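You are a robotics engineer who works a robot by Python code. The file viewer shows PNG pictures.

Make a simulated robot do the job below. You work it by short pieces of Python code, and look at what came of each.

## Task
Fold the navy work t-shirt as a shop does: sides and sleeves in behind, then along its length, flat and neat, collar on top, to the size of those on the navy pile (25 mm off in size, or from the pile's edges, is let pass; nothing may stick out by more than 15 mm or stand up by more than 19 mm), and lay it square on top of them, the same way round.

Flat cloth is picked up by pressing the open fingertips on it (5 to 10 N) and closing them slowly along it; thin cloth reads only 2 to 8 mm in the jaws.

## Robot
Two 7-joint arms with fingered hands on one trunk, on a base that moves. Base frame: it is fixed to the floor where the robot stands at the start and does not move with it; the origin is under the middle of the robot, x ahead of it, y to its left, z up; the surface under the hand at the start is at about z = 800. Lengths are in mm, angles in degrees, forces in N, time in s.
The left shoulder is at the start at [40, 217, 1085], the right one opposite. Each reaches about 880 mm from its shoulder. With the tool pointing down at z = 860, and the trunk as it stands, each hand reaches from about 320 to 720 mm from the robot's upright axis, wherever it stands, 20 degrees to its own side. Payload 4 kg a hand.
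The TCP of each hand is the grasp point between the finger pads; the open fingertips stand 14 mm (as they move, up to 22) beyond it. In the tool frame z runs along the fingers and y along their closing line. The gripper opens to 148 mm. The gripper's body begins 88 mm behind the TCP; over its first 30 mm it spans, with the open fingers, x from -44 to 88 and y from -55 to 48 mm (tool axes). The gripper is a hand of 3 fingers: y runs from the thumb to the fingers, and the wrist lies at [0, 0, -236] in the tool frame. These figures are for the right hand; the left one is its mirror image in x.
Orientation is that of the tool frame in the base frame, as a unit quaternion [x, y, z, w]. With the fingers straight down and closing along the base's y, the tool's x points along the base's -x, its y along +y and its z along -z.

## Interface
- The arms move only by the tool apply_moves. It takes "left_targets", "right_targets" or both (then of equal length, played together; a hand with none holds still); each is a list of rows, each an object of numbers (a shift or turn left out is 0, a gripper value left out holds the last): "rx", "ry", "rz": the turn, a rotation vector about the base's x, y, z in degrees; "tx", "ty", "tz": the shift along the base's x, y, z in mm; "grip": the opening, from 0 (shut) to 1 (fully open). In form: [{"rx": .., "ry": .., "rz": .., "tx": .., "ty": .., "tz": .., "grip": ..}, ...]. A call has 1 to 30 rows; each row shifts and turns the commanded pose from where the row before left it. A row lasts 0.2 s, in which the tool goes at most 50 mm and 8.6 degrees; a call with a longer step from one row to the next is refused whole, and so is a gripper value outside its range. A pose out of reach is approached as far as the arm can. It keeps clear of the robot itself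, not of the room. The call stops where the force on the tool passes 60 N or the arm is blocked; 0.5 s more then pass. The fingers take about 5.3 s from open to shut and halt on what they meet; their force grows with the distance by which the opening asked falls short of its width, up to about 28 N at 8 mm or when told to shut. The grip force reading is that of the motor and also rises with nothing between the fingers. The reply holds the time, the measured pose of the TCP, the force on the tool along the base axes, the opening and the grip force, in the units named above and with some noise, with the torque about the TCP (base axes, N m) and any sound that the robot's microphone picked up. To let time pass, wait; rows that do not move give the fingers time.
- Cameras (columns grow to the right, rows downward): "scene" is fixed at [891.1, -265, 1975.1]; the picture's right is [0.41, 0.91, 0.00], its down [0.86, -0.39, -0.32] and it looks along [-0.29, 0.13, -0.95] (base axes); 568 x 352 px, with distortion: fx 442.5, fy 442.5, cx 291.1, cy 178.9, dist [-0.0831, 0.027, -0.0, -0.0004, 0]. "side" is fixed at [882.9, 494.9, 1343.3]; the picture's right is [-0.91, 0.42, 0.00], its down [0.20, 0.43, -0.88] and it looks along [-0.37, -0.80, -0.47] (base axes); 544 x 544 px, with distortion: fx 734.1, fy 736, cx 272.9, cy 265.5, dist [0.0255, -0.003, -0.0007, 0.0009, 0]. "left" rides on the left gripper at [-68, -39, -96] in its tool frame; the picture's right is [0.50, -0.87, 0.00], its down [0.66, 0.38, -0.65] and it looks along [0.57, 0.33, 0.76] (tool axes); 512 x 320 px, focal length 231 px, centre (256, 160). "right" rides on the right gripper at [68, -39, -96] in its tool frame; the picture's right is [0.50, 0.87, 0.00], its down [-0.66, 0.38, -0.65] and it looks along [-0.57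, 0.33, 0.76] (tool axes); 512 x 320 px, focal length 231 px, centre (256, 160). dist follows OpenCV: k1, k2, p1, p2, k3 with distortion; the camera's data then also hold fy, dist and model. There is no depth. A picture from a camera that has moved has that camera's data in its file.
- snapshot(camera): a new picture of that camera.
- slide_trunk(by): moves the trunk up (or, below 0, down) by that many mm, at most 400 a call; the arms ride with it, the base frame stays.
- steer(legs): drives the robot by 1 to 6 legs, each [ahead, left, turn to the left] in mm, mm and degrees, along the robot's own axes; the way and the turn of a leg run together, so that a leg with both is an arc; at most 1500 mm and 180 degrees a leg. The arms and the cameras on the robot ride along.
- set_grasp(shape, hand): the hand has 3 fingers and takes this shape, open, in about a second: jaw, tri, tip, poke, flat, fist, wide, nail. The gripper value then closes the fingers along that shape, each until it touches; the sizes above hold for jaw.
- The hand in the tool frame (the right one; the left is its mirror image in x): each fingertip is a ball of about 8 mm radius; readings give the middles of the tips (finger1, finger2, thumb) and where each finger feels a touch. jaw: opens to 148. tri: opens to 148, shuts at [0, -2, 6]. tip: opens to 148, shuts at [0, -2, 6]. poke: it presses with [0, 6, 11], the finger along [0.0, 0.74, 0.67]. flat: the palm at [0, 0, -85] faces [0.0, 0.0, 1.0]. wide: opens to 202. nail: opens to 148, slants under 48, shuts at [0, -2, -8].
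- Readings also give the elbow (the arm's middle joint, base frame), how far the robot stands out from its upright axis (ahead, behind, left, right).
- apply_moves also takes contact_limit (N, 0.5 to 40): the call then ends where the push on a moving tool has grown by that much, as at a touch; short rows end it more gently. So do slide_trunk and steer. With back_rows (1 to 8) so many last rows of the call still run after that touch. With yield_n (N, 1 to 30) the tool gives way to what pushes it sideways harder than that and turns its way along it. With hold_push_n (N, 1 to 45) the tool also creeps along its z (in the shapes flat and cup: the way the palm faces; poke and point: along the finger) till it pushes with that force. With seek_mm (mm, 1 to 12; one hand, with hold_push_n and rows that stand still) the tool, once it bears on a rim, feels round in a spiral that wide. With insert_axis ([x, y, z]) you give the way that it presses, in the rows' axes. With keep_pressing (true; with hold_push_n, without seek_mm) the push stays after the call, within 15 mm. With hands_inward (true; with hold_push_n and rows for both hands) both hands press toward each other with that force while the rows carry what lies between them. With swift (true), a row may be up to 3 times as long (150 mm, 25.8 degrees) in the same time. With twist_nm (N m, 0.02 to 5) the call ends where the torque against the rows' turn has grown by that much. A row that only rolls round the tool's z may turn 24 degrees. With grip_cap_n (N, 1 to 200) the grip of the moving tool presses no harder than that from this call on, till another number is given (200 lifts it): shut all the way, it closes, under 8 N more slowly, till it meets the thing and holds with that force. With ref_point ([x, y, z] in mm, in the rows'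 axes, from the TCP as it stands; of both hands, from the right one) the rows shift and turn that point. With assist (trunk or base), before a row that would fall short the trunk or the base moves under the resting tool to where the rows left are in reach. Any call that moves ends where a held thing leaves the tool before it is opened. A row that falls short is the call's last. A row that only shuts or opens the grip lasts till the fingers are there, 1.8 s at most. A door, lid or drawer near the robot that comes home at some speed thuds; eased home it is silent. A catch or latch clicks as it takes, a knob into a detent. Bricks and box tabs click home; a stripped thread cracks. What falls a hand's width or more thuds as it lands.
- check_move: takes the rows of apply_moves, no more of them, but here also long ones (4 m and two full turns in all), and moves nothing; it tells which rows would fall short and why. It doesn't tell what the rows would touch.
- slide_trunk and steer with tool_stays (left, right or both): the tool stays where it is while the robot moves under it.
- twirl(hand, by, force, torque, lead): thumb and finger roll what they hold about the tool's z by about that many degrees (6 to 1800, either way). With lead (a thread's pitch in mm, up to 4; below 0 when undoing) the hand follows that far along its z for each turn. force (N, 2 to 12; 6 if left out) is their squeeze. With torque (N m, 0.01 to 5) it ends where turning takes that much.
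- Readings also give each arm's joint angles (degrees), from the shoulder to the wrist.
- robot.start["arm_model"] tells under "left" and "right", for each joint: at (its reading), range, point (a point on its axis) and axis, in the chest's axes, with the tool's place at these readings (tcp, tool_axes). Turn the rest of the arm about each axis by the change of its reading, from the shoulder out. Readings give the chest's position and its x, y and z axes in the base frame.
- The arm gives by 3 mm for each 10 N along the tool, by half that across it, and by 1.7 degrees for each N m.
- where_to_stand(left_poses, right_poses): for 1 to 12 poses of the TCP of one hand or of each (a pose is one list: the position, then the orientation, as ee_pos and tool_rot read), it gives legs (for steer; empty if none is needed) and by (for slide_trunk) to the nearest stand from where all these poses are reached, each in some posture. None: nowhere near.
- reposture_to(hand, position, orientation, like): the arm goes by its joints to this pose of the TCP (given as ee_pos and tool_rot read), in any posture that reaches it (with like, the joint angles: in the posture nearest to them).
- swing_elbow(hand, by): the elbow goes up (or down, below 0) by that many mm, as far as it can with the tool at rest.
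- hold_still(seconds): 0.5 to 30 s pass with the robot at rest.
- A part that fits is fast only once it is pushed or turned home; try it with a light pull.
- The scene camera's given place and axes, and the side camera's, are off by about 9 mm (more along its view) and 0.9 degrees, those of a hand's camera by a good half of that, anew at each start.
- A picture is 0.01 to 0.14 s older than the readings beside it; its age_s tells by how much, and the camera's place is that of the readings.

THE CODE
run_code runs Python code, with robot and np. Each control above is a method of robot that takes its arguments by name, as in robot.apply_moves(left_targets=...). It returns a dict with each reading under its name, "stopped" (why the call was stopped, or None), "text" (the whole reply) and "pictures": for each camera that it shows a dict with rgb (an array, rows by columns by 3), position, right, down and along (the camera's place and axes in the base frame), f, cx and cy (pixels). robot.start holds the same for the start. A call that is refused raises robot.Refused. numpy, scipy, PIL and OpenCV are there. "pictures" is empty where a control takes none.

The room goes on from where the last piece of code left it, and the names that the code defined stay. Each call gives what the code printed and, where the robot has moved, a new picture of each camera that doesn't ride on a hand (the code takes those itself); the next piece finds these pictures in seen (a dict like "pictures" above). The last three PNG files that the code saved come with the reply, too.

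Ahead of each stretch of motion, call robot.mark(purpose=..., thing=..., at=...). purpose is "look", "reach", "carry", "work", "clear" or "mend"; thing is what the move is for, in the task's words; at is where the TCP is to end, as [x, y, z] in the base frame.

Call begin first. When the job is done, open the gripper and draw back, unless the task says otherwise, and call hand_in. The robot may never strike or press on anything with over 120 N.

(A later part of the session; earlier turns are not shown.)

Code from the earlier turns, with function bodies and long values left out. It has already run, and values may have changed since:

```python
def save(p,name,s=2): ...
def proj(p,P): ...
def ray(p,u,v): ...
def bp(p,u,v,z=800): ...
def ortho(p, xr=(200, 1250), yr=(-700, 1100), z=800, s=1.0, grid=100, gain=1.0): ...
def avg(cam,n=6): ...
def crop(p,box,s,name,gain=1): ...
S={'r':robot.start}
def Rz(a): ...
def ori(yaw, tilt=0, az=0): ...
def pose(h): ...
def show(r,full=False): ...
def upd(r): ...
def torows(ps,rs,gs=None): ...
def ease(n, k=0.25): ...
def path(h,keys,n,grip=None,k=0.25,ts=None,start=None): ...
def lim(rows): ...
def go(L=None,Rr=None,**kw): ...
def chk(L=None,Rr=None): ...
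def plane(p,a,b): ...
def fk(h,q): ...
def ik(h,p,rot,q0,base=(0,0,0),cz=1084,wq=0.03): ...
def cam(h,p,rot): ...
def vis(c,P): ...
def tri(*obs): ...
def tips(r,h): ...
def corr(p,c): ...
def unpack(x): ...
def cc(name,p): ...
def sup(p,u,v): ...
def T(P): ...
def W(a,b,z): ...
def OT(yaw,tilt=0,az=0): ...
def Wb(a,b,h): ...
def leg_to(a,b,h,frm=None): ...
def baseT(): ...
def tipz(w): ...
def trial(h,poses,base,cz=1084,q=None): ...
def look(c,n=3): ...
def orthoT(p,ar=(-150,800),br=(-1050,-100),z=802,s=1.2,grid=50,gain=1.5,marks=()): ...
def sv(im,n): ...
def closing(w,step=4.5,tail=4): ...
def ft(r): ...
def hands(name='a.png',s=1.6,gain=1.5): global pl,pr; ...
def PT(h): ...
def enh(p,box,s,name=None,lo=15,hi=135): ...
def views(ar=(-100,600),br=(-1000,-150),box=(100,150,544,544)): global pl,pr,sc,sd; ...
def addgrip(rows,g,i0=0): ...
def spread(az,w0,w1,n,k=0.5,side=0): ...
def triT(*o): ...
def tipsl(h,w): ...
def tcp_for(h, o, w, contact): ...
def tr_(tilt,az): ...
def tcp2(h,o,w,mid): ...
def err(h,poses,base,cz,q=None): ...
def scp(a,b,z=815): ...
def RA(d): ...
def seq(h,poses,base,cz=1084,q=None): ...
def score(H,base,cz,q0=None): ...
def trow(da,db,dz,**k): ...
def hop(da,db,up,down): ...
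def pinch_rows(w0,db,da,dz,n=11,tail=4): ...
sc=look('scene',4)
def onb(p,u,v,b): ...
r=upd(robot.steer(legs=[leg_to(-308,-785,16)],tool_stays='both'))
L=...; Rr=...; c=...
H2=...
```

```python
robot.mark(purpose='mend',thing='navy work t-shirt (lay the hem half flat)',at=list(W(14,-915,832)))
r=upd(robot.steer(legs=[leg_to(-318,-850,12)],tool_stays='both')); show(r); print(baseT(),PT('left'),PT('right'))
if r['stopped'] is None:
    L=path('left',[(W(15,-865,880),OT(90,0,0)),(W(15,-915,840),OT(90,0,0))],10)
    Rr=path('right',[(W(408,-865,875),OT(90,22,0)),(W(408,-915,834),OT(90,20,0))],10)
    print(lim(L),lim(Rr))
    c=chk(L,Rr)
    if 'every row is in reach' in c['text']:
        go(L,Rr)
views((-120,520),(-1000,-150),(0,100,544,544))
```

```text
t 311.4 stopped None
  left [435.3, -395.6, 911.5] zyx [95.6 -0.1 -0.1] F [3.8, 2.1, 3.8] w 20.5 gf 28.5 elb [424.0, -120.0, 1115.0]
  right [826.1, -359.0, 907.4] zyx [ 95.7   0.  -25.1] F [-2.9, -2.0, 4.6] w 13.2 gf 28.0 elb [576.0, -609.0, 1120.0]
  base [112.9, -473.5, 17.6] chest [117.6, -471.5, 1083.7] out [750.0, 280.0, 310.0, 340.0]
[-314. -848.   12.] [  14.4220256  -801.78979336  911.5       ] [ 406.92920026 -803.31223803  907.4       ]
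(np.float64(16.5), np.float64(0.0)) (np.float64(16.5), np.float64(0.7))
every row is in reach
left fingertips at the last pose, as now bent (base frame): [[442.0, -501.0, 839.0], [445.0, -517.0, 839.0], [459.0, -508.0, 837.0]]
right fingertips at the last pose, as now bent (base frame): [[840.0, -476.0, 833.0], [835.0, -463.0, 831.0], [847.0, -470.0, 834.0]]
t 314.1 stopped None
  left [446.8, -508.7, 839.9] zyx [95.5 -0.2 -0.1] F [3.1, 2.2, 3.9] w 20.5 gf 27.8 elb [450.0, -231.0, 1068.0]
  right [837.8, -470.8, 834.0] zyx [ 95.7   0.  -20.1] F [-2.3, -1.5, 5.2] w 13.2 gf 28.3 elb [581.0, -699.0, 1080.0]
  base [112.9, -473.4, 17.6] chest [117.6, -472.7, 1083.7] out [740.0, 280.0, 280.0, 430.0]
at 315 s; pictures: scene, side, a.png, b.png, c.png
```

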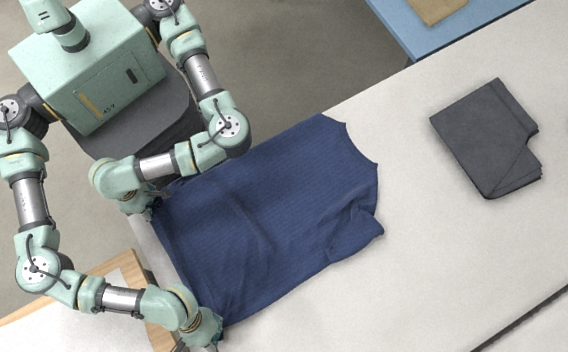

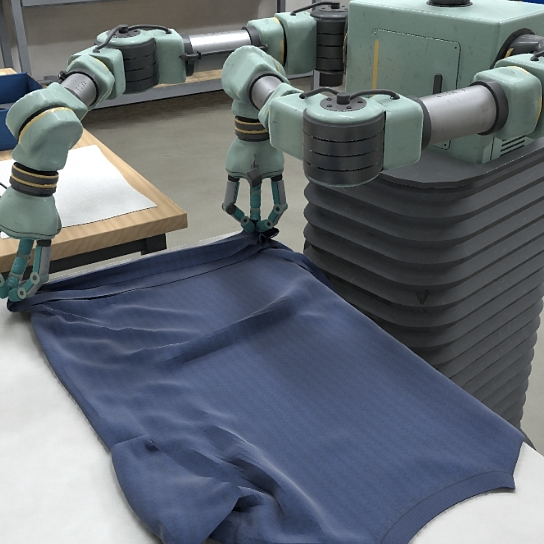

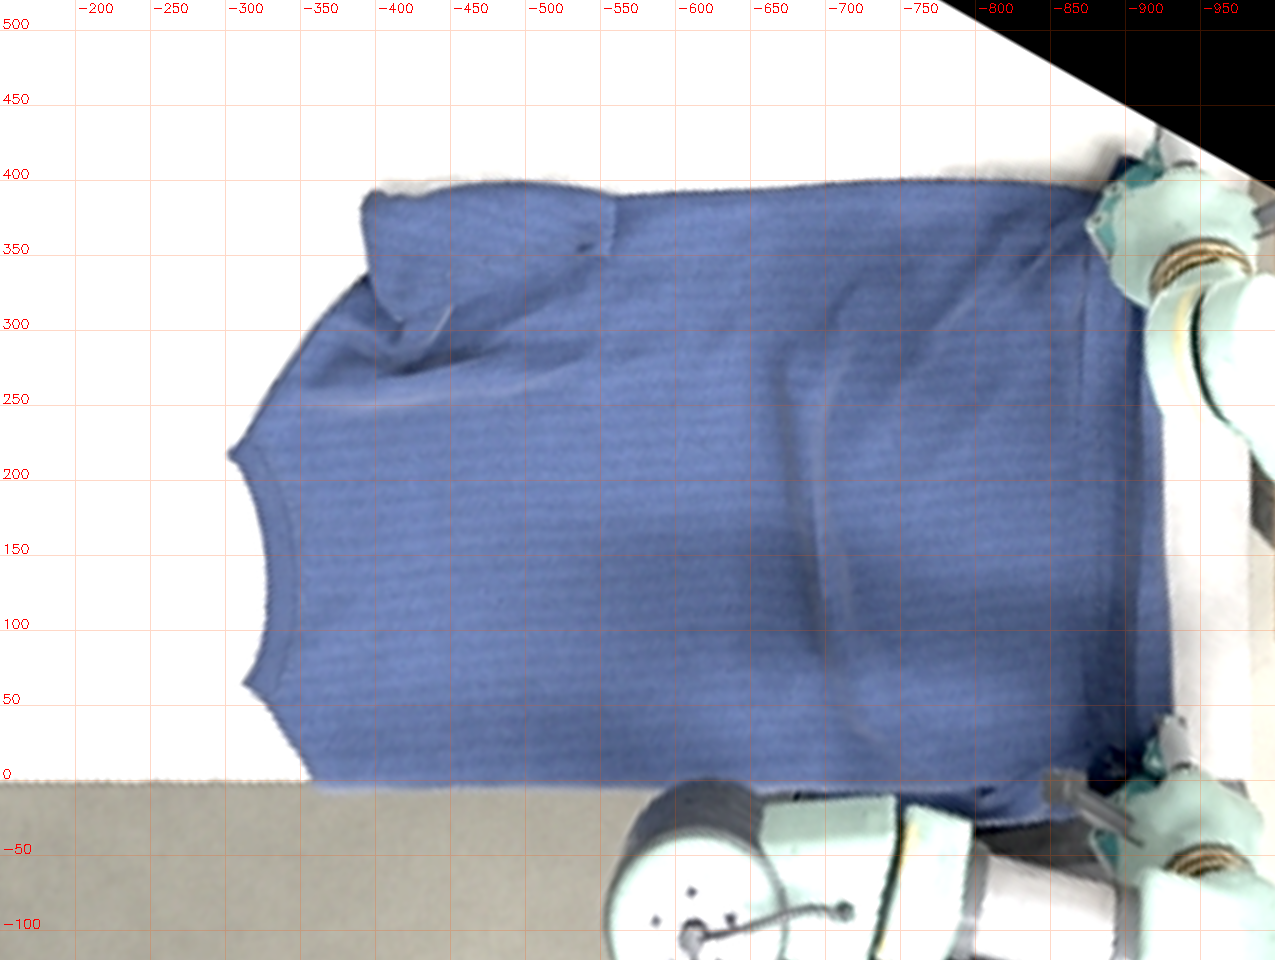

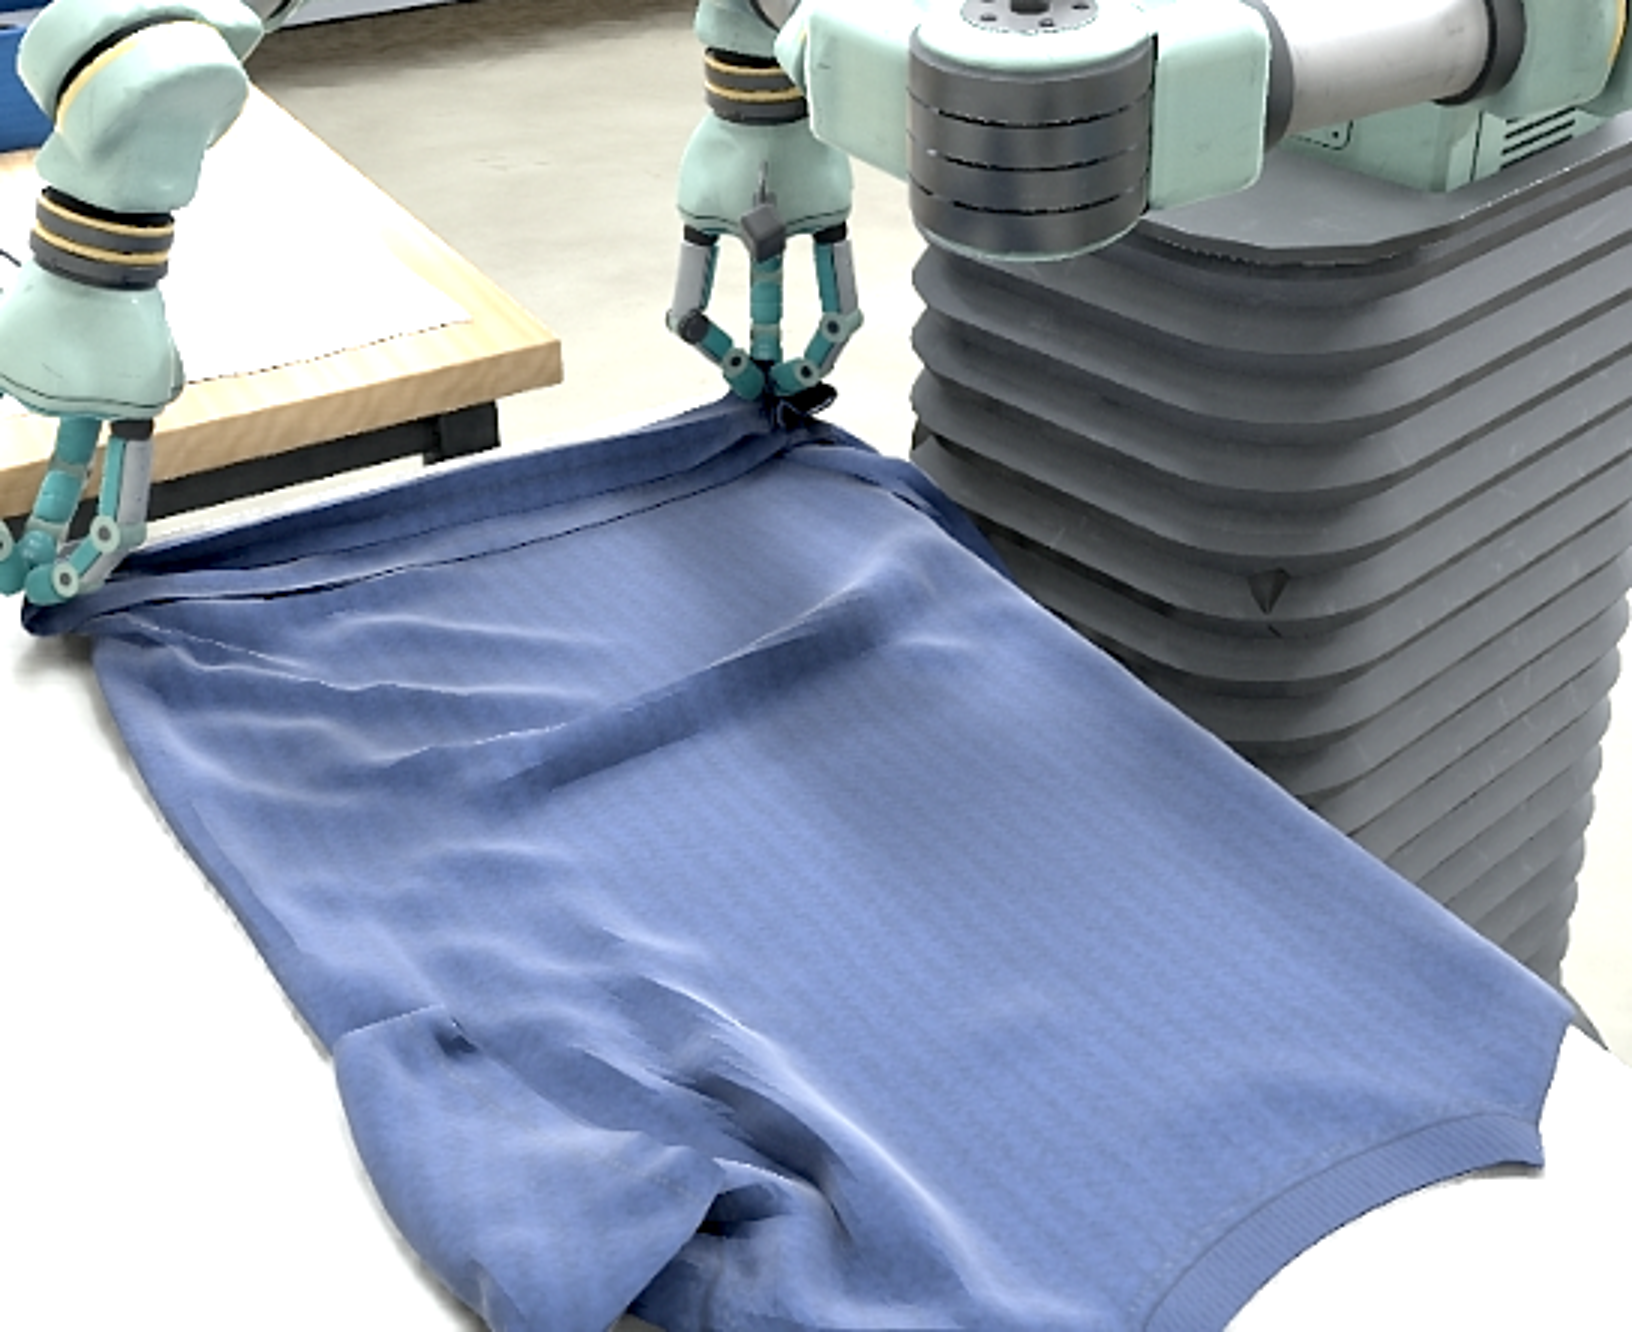

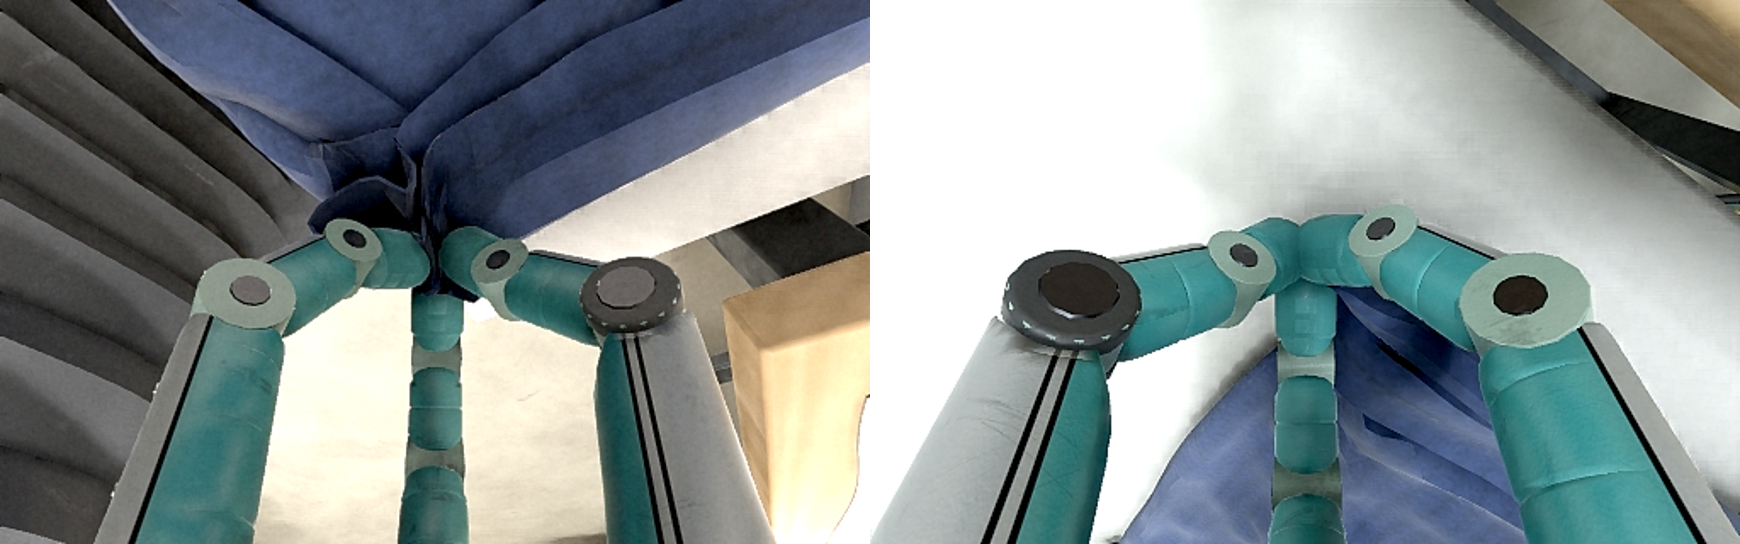

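```python
p0=dict(sc);p0['rgb']=robot.start['pictures']['scene']['rgb'].astype(float)
q=dict(p0);q['rgb']=(np.clip((p0['rgb']-15.)/150,0,1)**0.8*255).astype(np.uint8)
sv(orthoT(q,(-120,760),(-1000,-100),s=1.3,gain=1),'a.png')
sc2=look('scene',6)
enh(sc2,(300,90,420,280),6,'b.png')
sd2=look('side',4)
enh(sd2,(80,380,380,544),5,'c.png',hi=160)
```

```text
at 316 s; pictures: a.png, b.png, c.png
```

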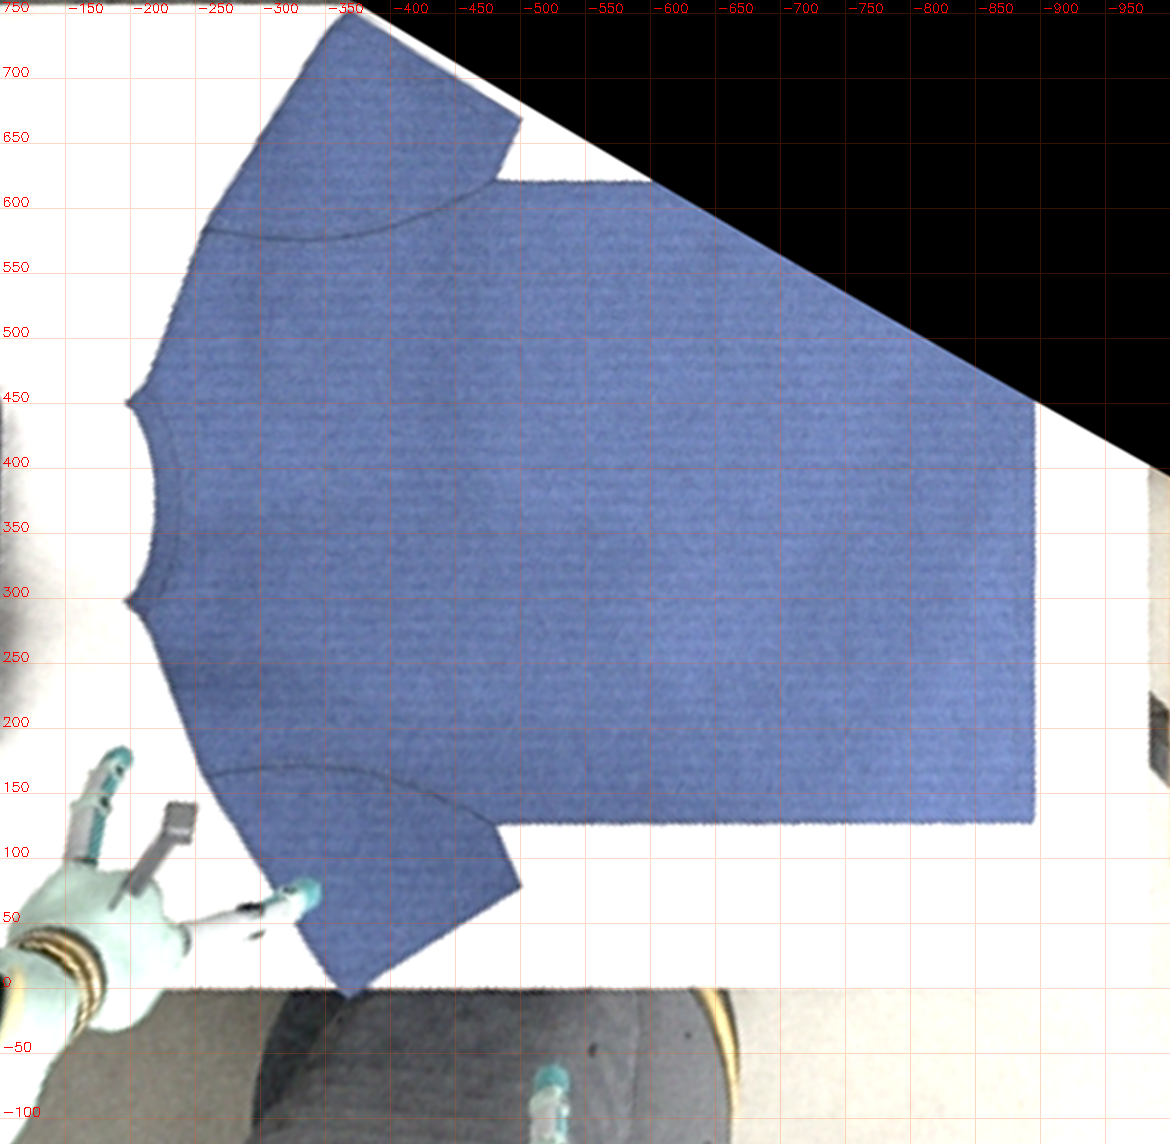

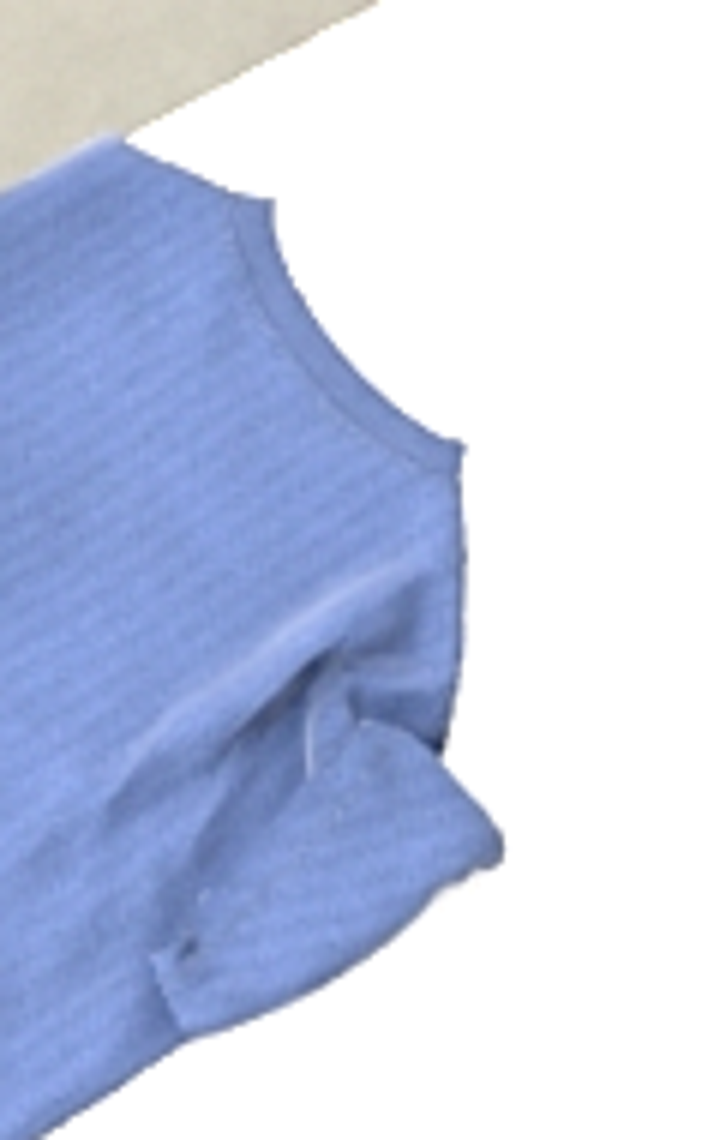

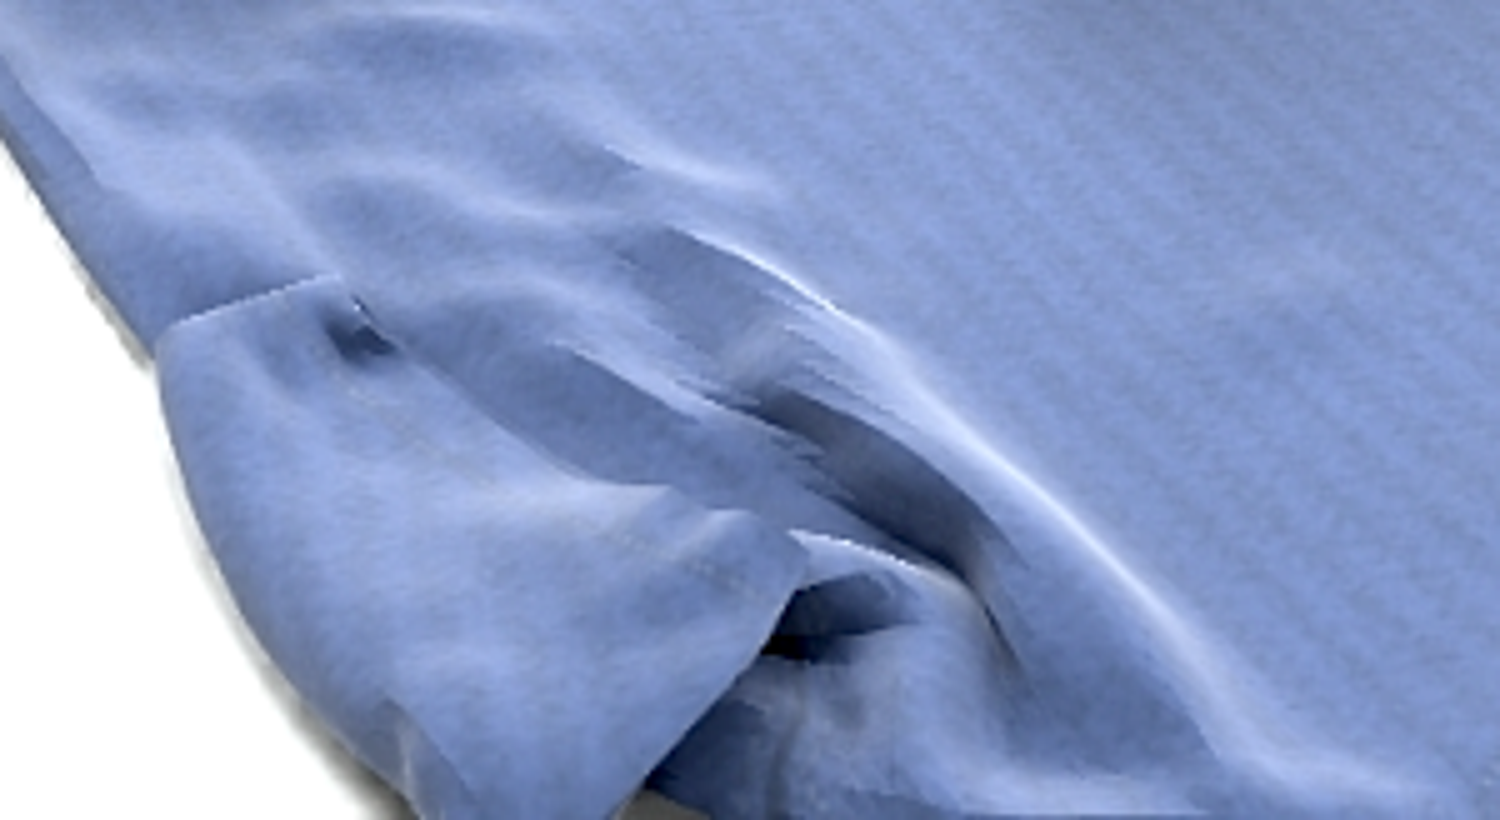

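```python
print('wood',triT((sc2,131,249),(sd2,187,214)))
print('cuff top',triT((sc2,360,210),(sd2,242,492)))
print('cuff bottom',triT((sc2,325.3,249.2),(sd2,147,435.5)))
print('neck far',triT((sc2,377.5,164.5),(sd2,375,545)))
H2={'left':[((15,-915,840),OT(90,0,0)),((70,-915,824),RA(30)*OT(90,0,0))],
    'right':[((408,-915,834),OT(90,20,0)),((462,-915,820),RA(20)*OT(90,22,0))]}
for h in H2:
    o,q=seq(h,H2[h],(-314,-848,12)); print(h,o)
```

```text
wood (array([ 102.1, -997. ,  846.6]), [0.6, 0.6])
cuff top (array([ 310. , -423.1,  824.6]), [1.4, 1.4])
cuff bottom (array([ 352.6, -556.8,  813.8]), [2.0, 2.0])
neck far (array([ 229.9, -311.6,  819. ]), [7.7, 7.7])
left [(0, [87, -9, -89, 106, -130, 113, 66], [46, -638, 1066]), (31, [83, -20, -92, 82, -161, 153, 26], [35, -708, 1045])]
right [(0, [89, 26, -94, 66, -131, 87, 29], [131, -1113, 1077]), (0, [80, 27, -79, 50, -117, 71, 17], [126, -1119, 1034])]
at 316 s; pictures: none, as the robot has not moved
```

```python
robot.mark(purpose='mend',thing='navy work t-shirt (set the hem down away from the edge)',at=list(W(72,-918,824)))
L=path('left',[(W(50,-917,834),None),(W(72,-918,825),None)],7)
Rr=path('right',[(W(443,-917,828),None),(W(463,-918,820),None)],7)
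L+=[trow(0,-1,0,grip=26/148),trow(0,-2,1,grip=34/148),trow(0,-2,2,grip=42/148),trow(0,-2,4,grip=48/148),trow(0,-2,12),trow(0,0,22),trow(0,6,26),trow(0,14,20),trow(0,10,8)]
Rr+=[trow(0,-1,0,grip=20/148),trow(0,-2,1,grip=28/148),trow(0,-2,2,grip=36/148),trow(0,-2,4,grip=44/148),trow(0,-2,12),trow(0,0,22),trow(0,0,24),trow(0,4,16),trow(0,4,6)]
print(lim(L),lim(Rr))
c=chk(L,Rr)
if 'every row is in reach' in c['text']:
    go(L,Rr)
views((-120,560),(-1020,-200),(0,150,544,544))
```

```text
(np.float64(26.7), np.float64(0.0)) (np.float64(24.0), np.float64(0.0))
every row is in reach
left fingertips at the last pose, as now bent (base frame): [[497.0, -478.0, 919.0], [500.0, -493.0, 919.0], [514.0, -484.0, 917.0]]
right fingertips at the last pose, as now bent (base frame): [[895.0, -474.0, 906.0], [890.0, -461.0, 904.0], [902.0, -468.0, 907.0]]
t 320.8 stopped None
  left [501.7, -485.0, 920.3] zyx [95.5 -0.2 -0.1] F [3.2, 2.0, 3.9] w 48.5 gf 0.1 elb [446.0, -213.0, 1131.0]
  right [893.5, -468.1, 907.0] zyx [ 95.6   0.  -20.1] F [-2.2, -1.9, 4.8] w 42.2 gf 0.1 elb [580.0, -639.0, 1118.0]
  base [112.9, -473.4, 17.6] chest [117.9, -472.5, 1083.5] out [800.0, 280.0, 280.0, 370.0]
at 321 s; pictures: scene, side, a.png, b.png, c.png
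```

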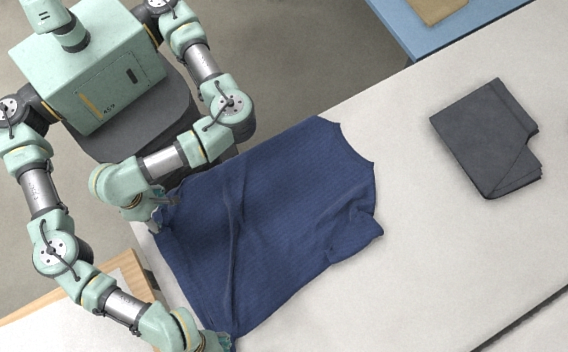

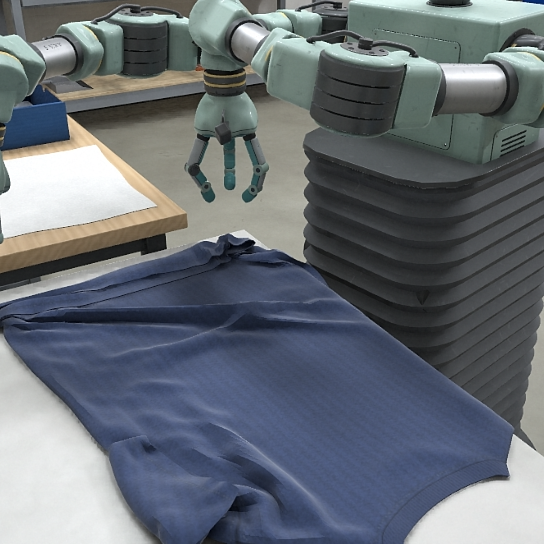

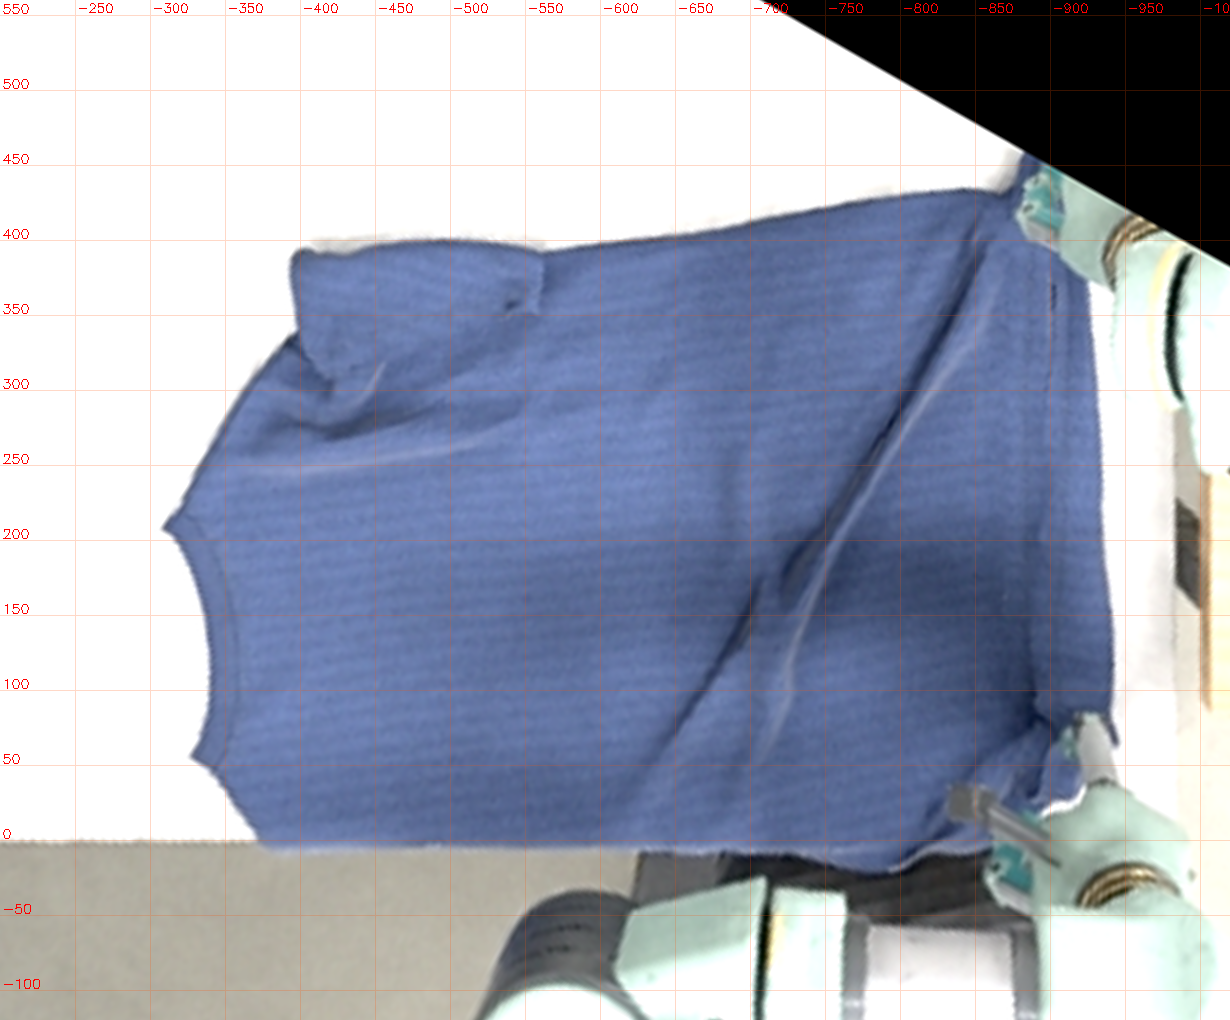

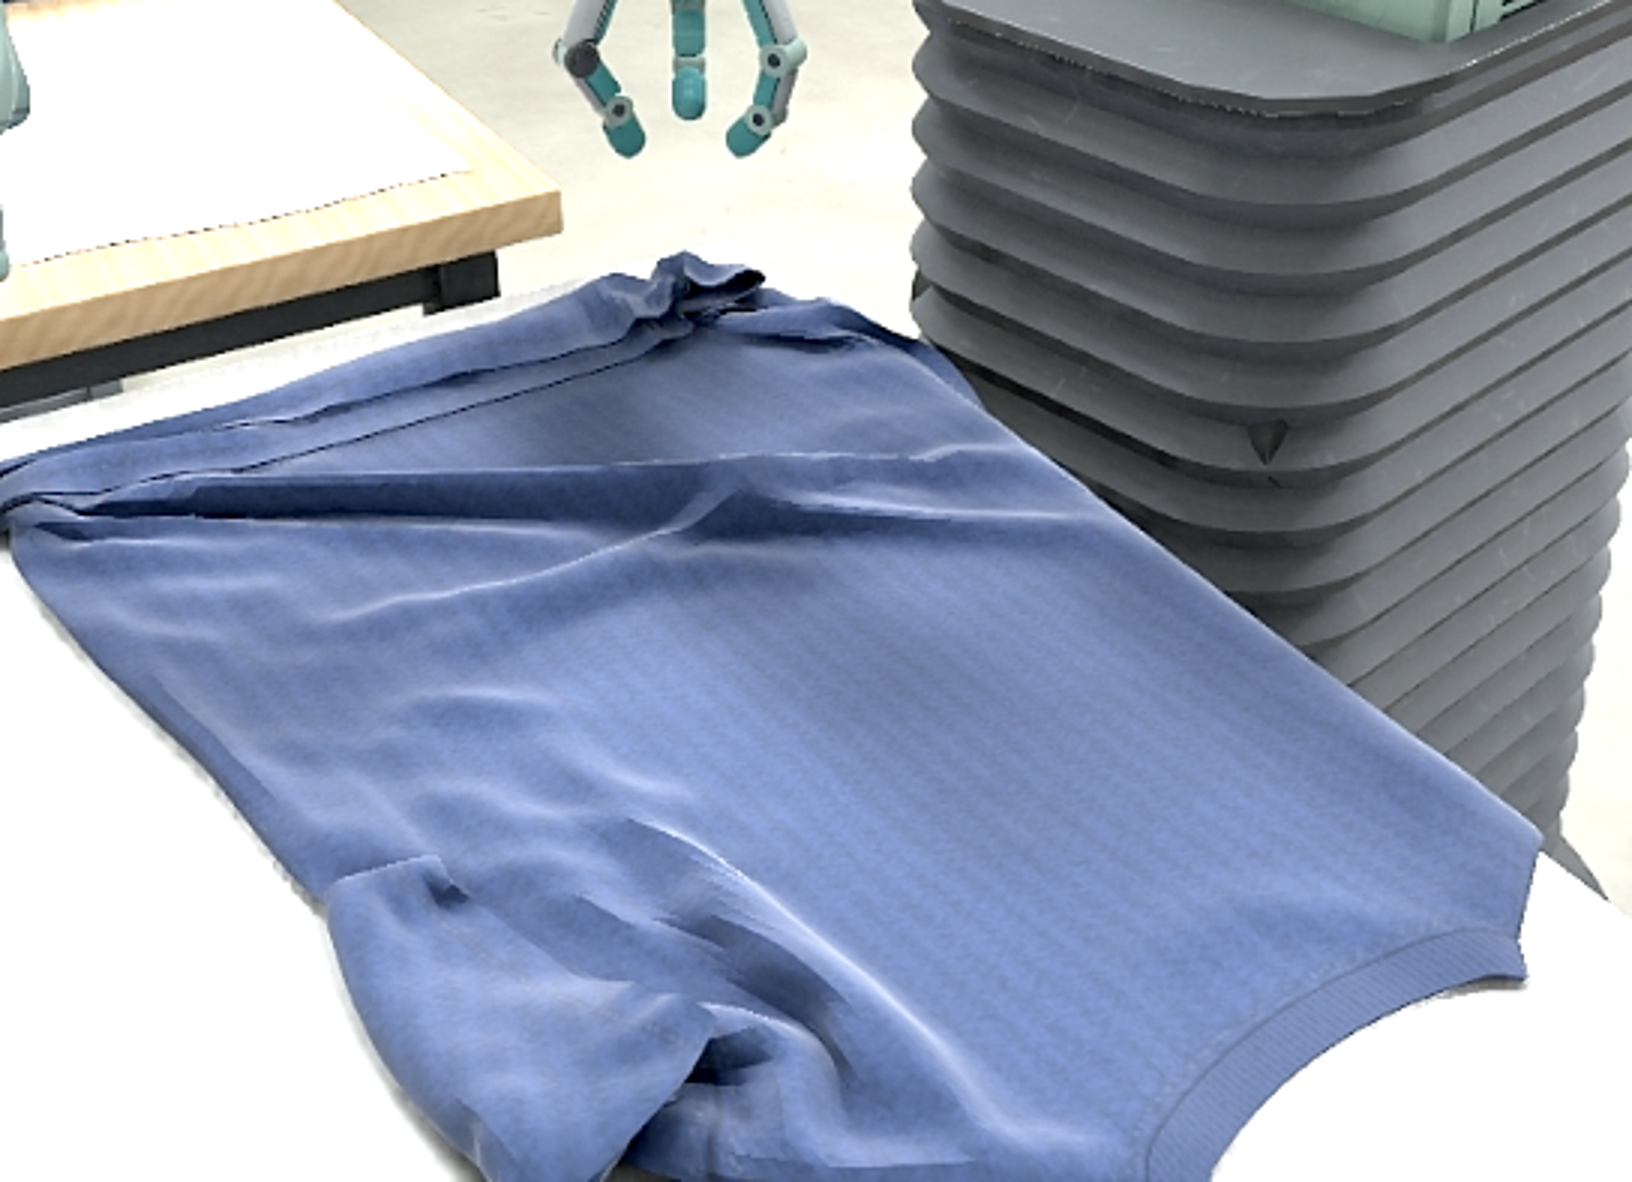

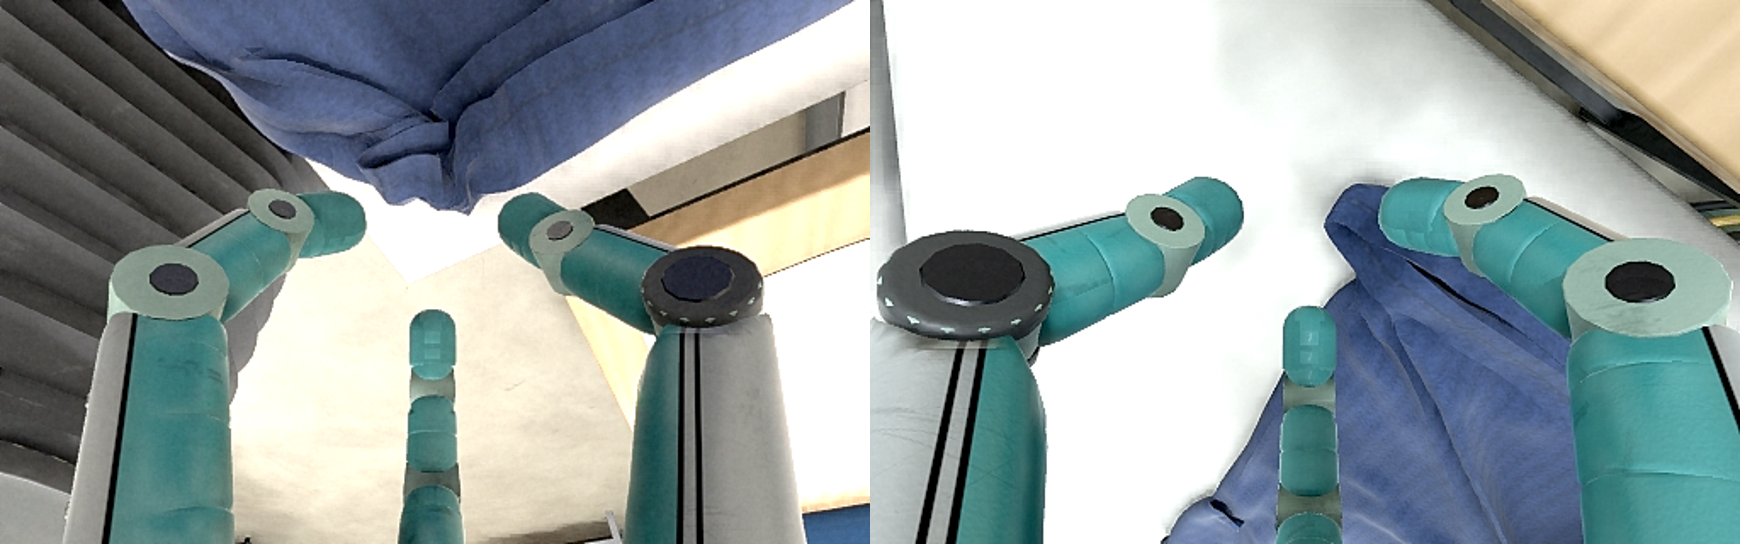

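```python
base=(-278,-640,-5)
o0=OT(95,1,5); o1=OT(83,1,-7)
H={'left':[((100,-750,930),OT(90,0,0)),((287,-428,900),o0),((287,-428,816),o0),((396,-343,816),o1),((300,-600,900),OT(90,10,0)),((330,-680,816),OT(0,20,-90)),((130,-680,816),OT(0,20,-90))],
   'right':[((400,-900,907),OT(90,20,0)),((330,-780,830),OT(180,20,90)),((330,-900,830),OT(180,20,90)),((130,-780,830),OT(180,20,90)),((130,-900,830),OT(180,20,90))]}
for h in H:
    o,q=seq(h,H[h],base); 
    for x,p in zip(o,H[h]): print(h,p[0],x)
H={'right':[((400,-900,907),OT(90,20,0)),((330,-780,830),OT(0,20,-90)),((330,-900,830),OT(0,20,-90)),((130,-780,830),OT(0,20,-90)),((130,-900,830),OT(0,20,-90))]}
for h in H:
    o,q=seq(h,H[h],base); 
    for x,p in zip(o,H[h]): print(h,p[0],x)
```

```text
left (100, -750, 930) (0, [96, 2, -82, 101, -123, 120, 64], [141, -476, 1127])
left (287, -428, 900) (0, [97, 42, -92, 89, -123, 113, 20], [87, -229, 1119])
left (287, -428, 816) (0, [87, 42, -92, 89, -125, 104, 24], [88, -229, 1070])
left (396, -343, 816) (0, [88, 32, -94, 45, -119, 102, -21], [119, -286, 1072])
left (300, -600, 900) (0, [92, 22, -86, 87, -134, 113, 33], [138, -350, 1104])
left (330, -680, 816) (0, [81, 15, -82, 65, -115, 90, -64], [142, -393, 1034])
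left (130, -680, 816) (0, [73, 26, -79, 117, -132, 96, -25], [120, -324, 994])
right (400, -900, 907) (0, [95, 26, -93, 64, -123, 89, 7], [69, -1023, 1117])
right (330, -780, 830) (0, [86, 21, -89, 60, -103, 92, -85], [84, -992, 1064])
right (330, -900, 830) (0, [87, 30, -91, 54, -100, 96, -102], [59, -1044, 1068])
right (130, -780, 830) (0, [78, 43, -82, 118, -116, 90, -48], [5, -1110, 1033])
right (130, -900, 830) (0, [79, 59, -81, 114, -109, 91, -69], [-73, -1173, 1048])
right (400, -900, 907) (0, [95, 26, -93, 64, -123, 89, 7], [69, -1023, 1117])
right (330, -780, 830) (0, [90, 1, -98, 50, -141, 121, 92], [109, -868, 1079])
right (330, -900, 830) (0, [90, 17, -98, 60, -141, 117, 89], [94, -965, 1083])
right (130, -780, 830) (0, [87, 18, -93, 111, -146, 137, 126], [90, -975, 1067])
right (130, -900, 830) (0, [89, 37, -96, 118, -146, 132, 118], [34, -1081, 1078])
at 321 s; pictures: none, as the robot has not moved
```

```python
robot.mark(purpose='mend',thing='navy work t-shirt (pull it back from the edge)',at=list(W(287,-428,850)))
r=upd(robot.steer(legs=[leg_to(-280,-640,-5)])); show(r); print(baseT(),PT('left'),PT('right'))
if r['stopped'] is None:
    L=path('left',[(W(220,-520,915),OT(93,0,0)),(W(287,-428,862),o0)],16)
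    addgrip(L,1.0)
    Rr=path('right',[(W(340,-830,935),OT(45,20,-45)),(W(330,-760,930),OT(10,20,-80))],16)
    addgrip(Rr,1.0)
    print(lim(L),lim(Rr))
    c=chk(L,Rr)
    if 'every row is in reach' in c['text']:
        go(L,Rr)
views((-120,560),(-1020,-200),(0,150,544,544))
print([T(p).round(1) for p in tips(S['r'],'left')])
```

```text
t 323.2 stopped None
  left [494.1, -388.8, 920.1] zyx [78.3 -0.2 -0.1] F [3.6, 1.0, 4.1] w 48.5 gf 0.0 elb [521.0, -112.0, 1131.0]
  right [872.7, -488.6, 907.0] zyx [ 78.4   0.  -20.1] F [-3.0, -1.7, 4.0] w 42.2 gf 0.2 elb [523.0, -559.0, 1118.0]
  base [121.2, -259.6, 0.2] chest [131.3, -263.0, 1083.5] out [800.0, 280.0, 280.0, 370.0]
[-285.  -635.9   -5.4] [  73.60446146 -800.73183049  920.1       ] [ 440.72388011 -936.82493261  907.        ]
(np.float64(35.0), np.float64(2.2)) (np.float64(29.1), np.float64(4.9))
every row is in reach
left fingertips at the last pose, as now bent (base frame): [[650.0, 28.0, 856.0], [660.0, -27.0, 856.0], [702.0, 9.0, 857.0]]
right fingertips at the last pose, as now bent (base frame): [[717.0, -319.0, 919.0], [767.0, -305.0, 919.0], [754.0, -353.0, 935.0]]
t 327.9 stopped None
  left [670.9, 2.9, 862.1] zyx [100.3   0.2  -0.8] F [4.3, 1.3, 4.7] w 145.9 gf 0.0 elb [450.0, 184.0, 1101.0]
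  right [746.1, -323.0, 930.5] zyx [ 15.6   0.3 -20.1] F [-1.3, 0.0, 2.0] w 147.8 gf 0.0 elb [526.0, -448.0, 1154.0]
  base [121.2, -259.7, 0.2] chest [131.5, -259.8, 1083.7] out [690.0, 280.0, 510.0, 280.0]
[array([ 240.9, -360.8,  855.7]), array([ 252.5, -502.4,  856.4]), array([ 369. , -421. ,  858.2])]
at 328 s; pictures: scene, side, a.png, b.png, c.png
```

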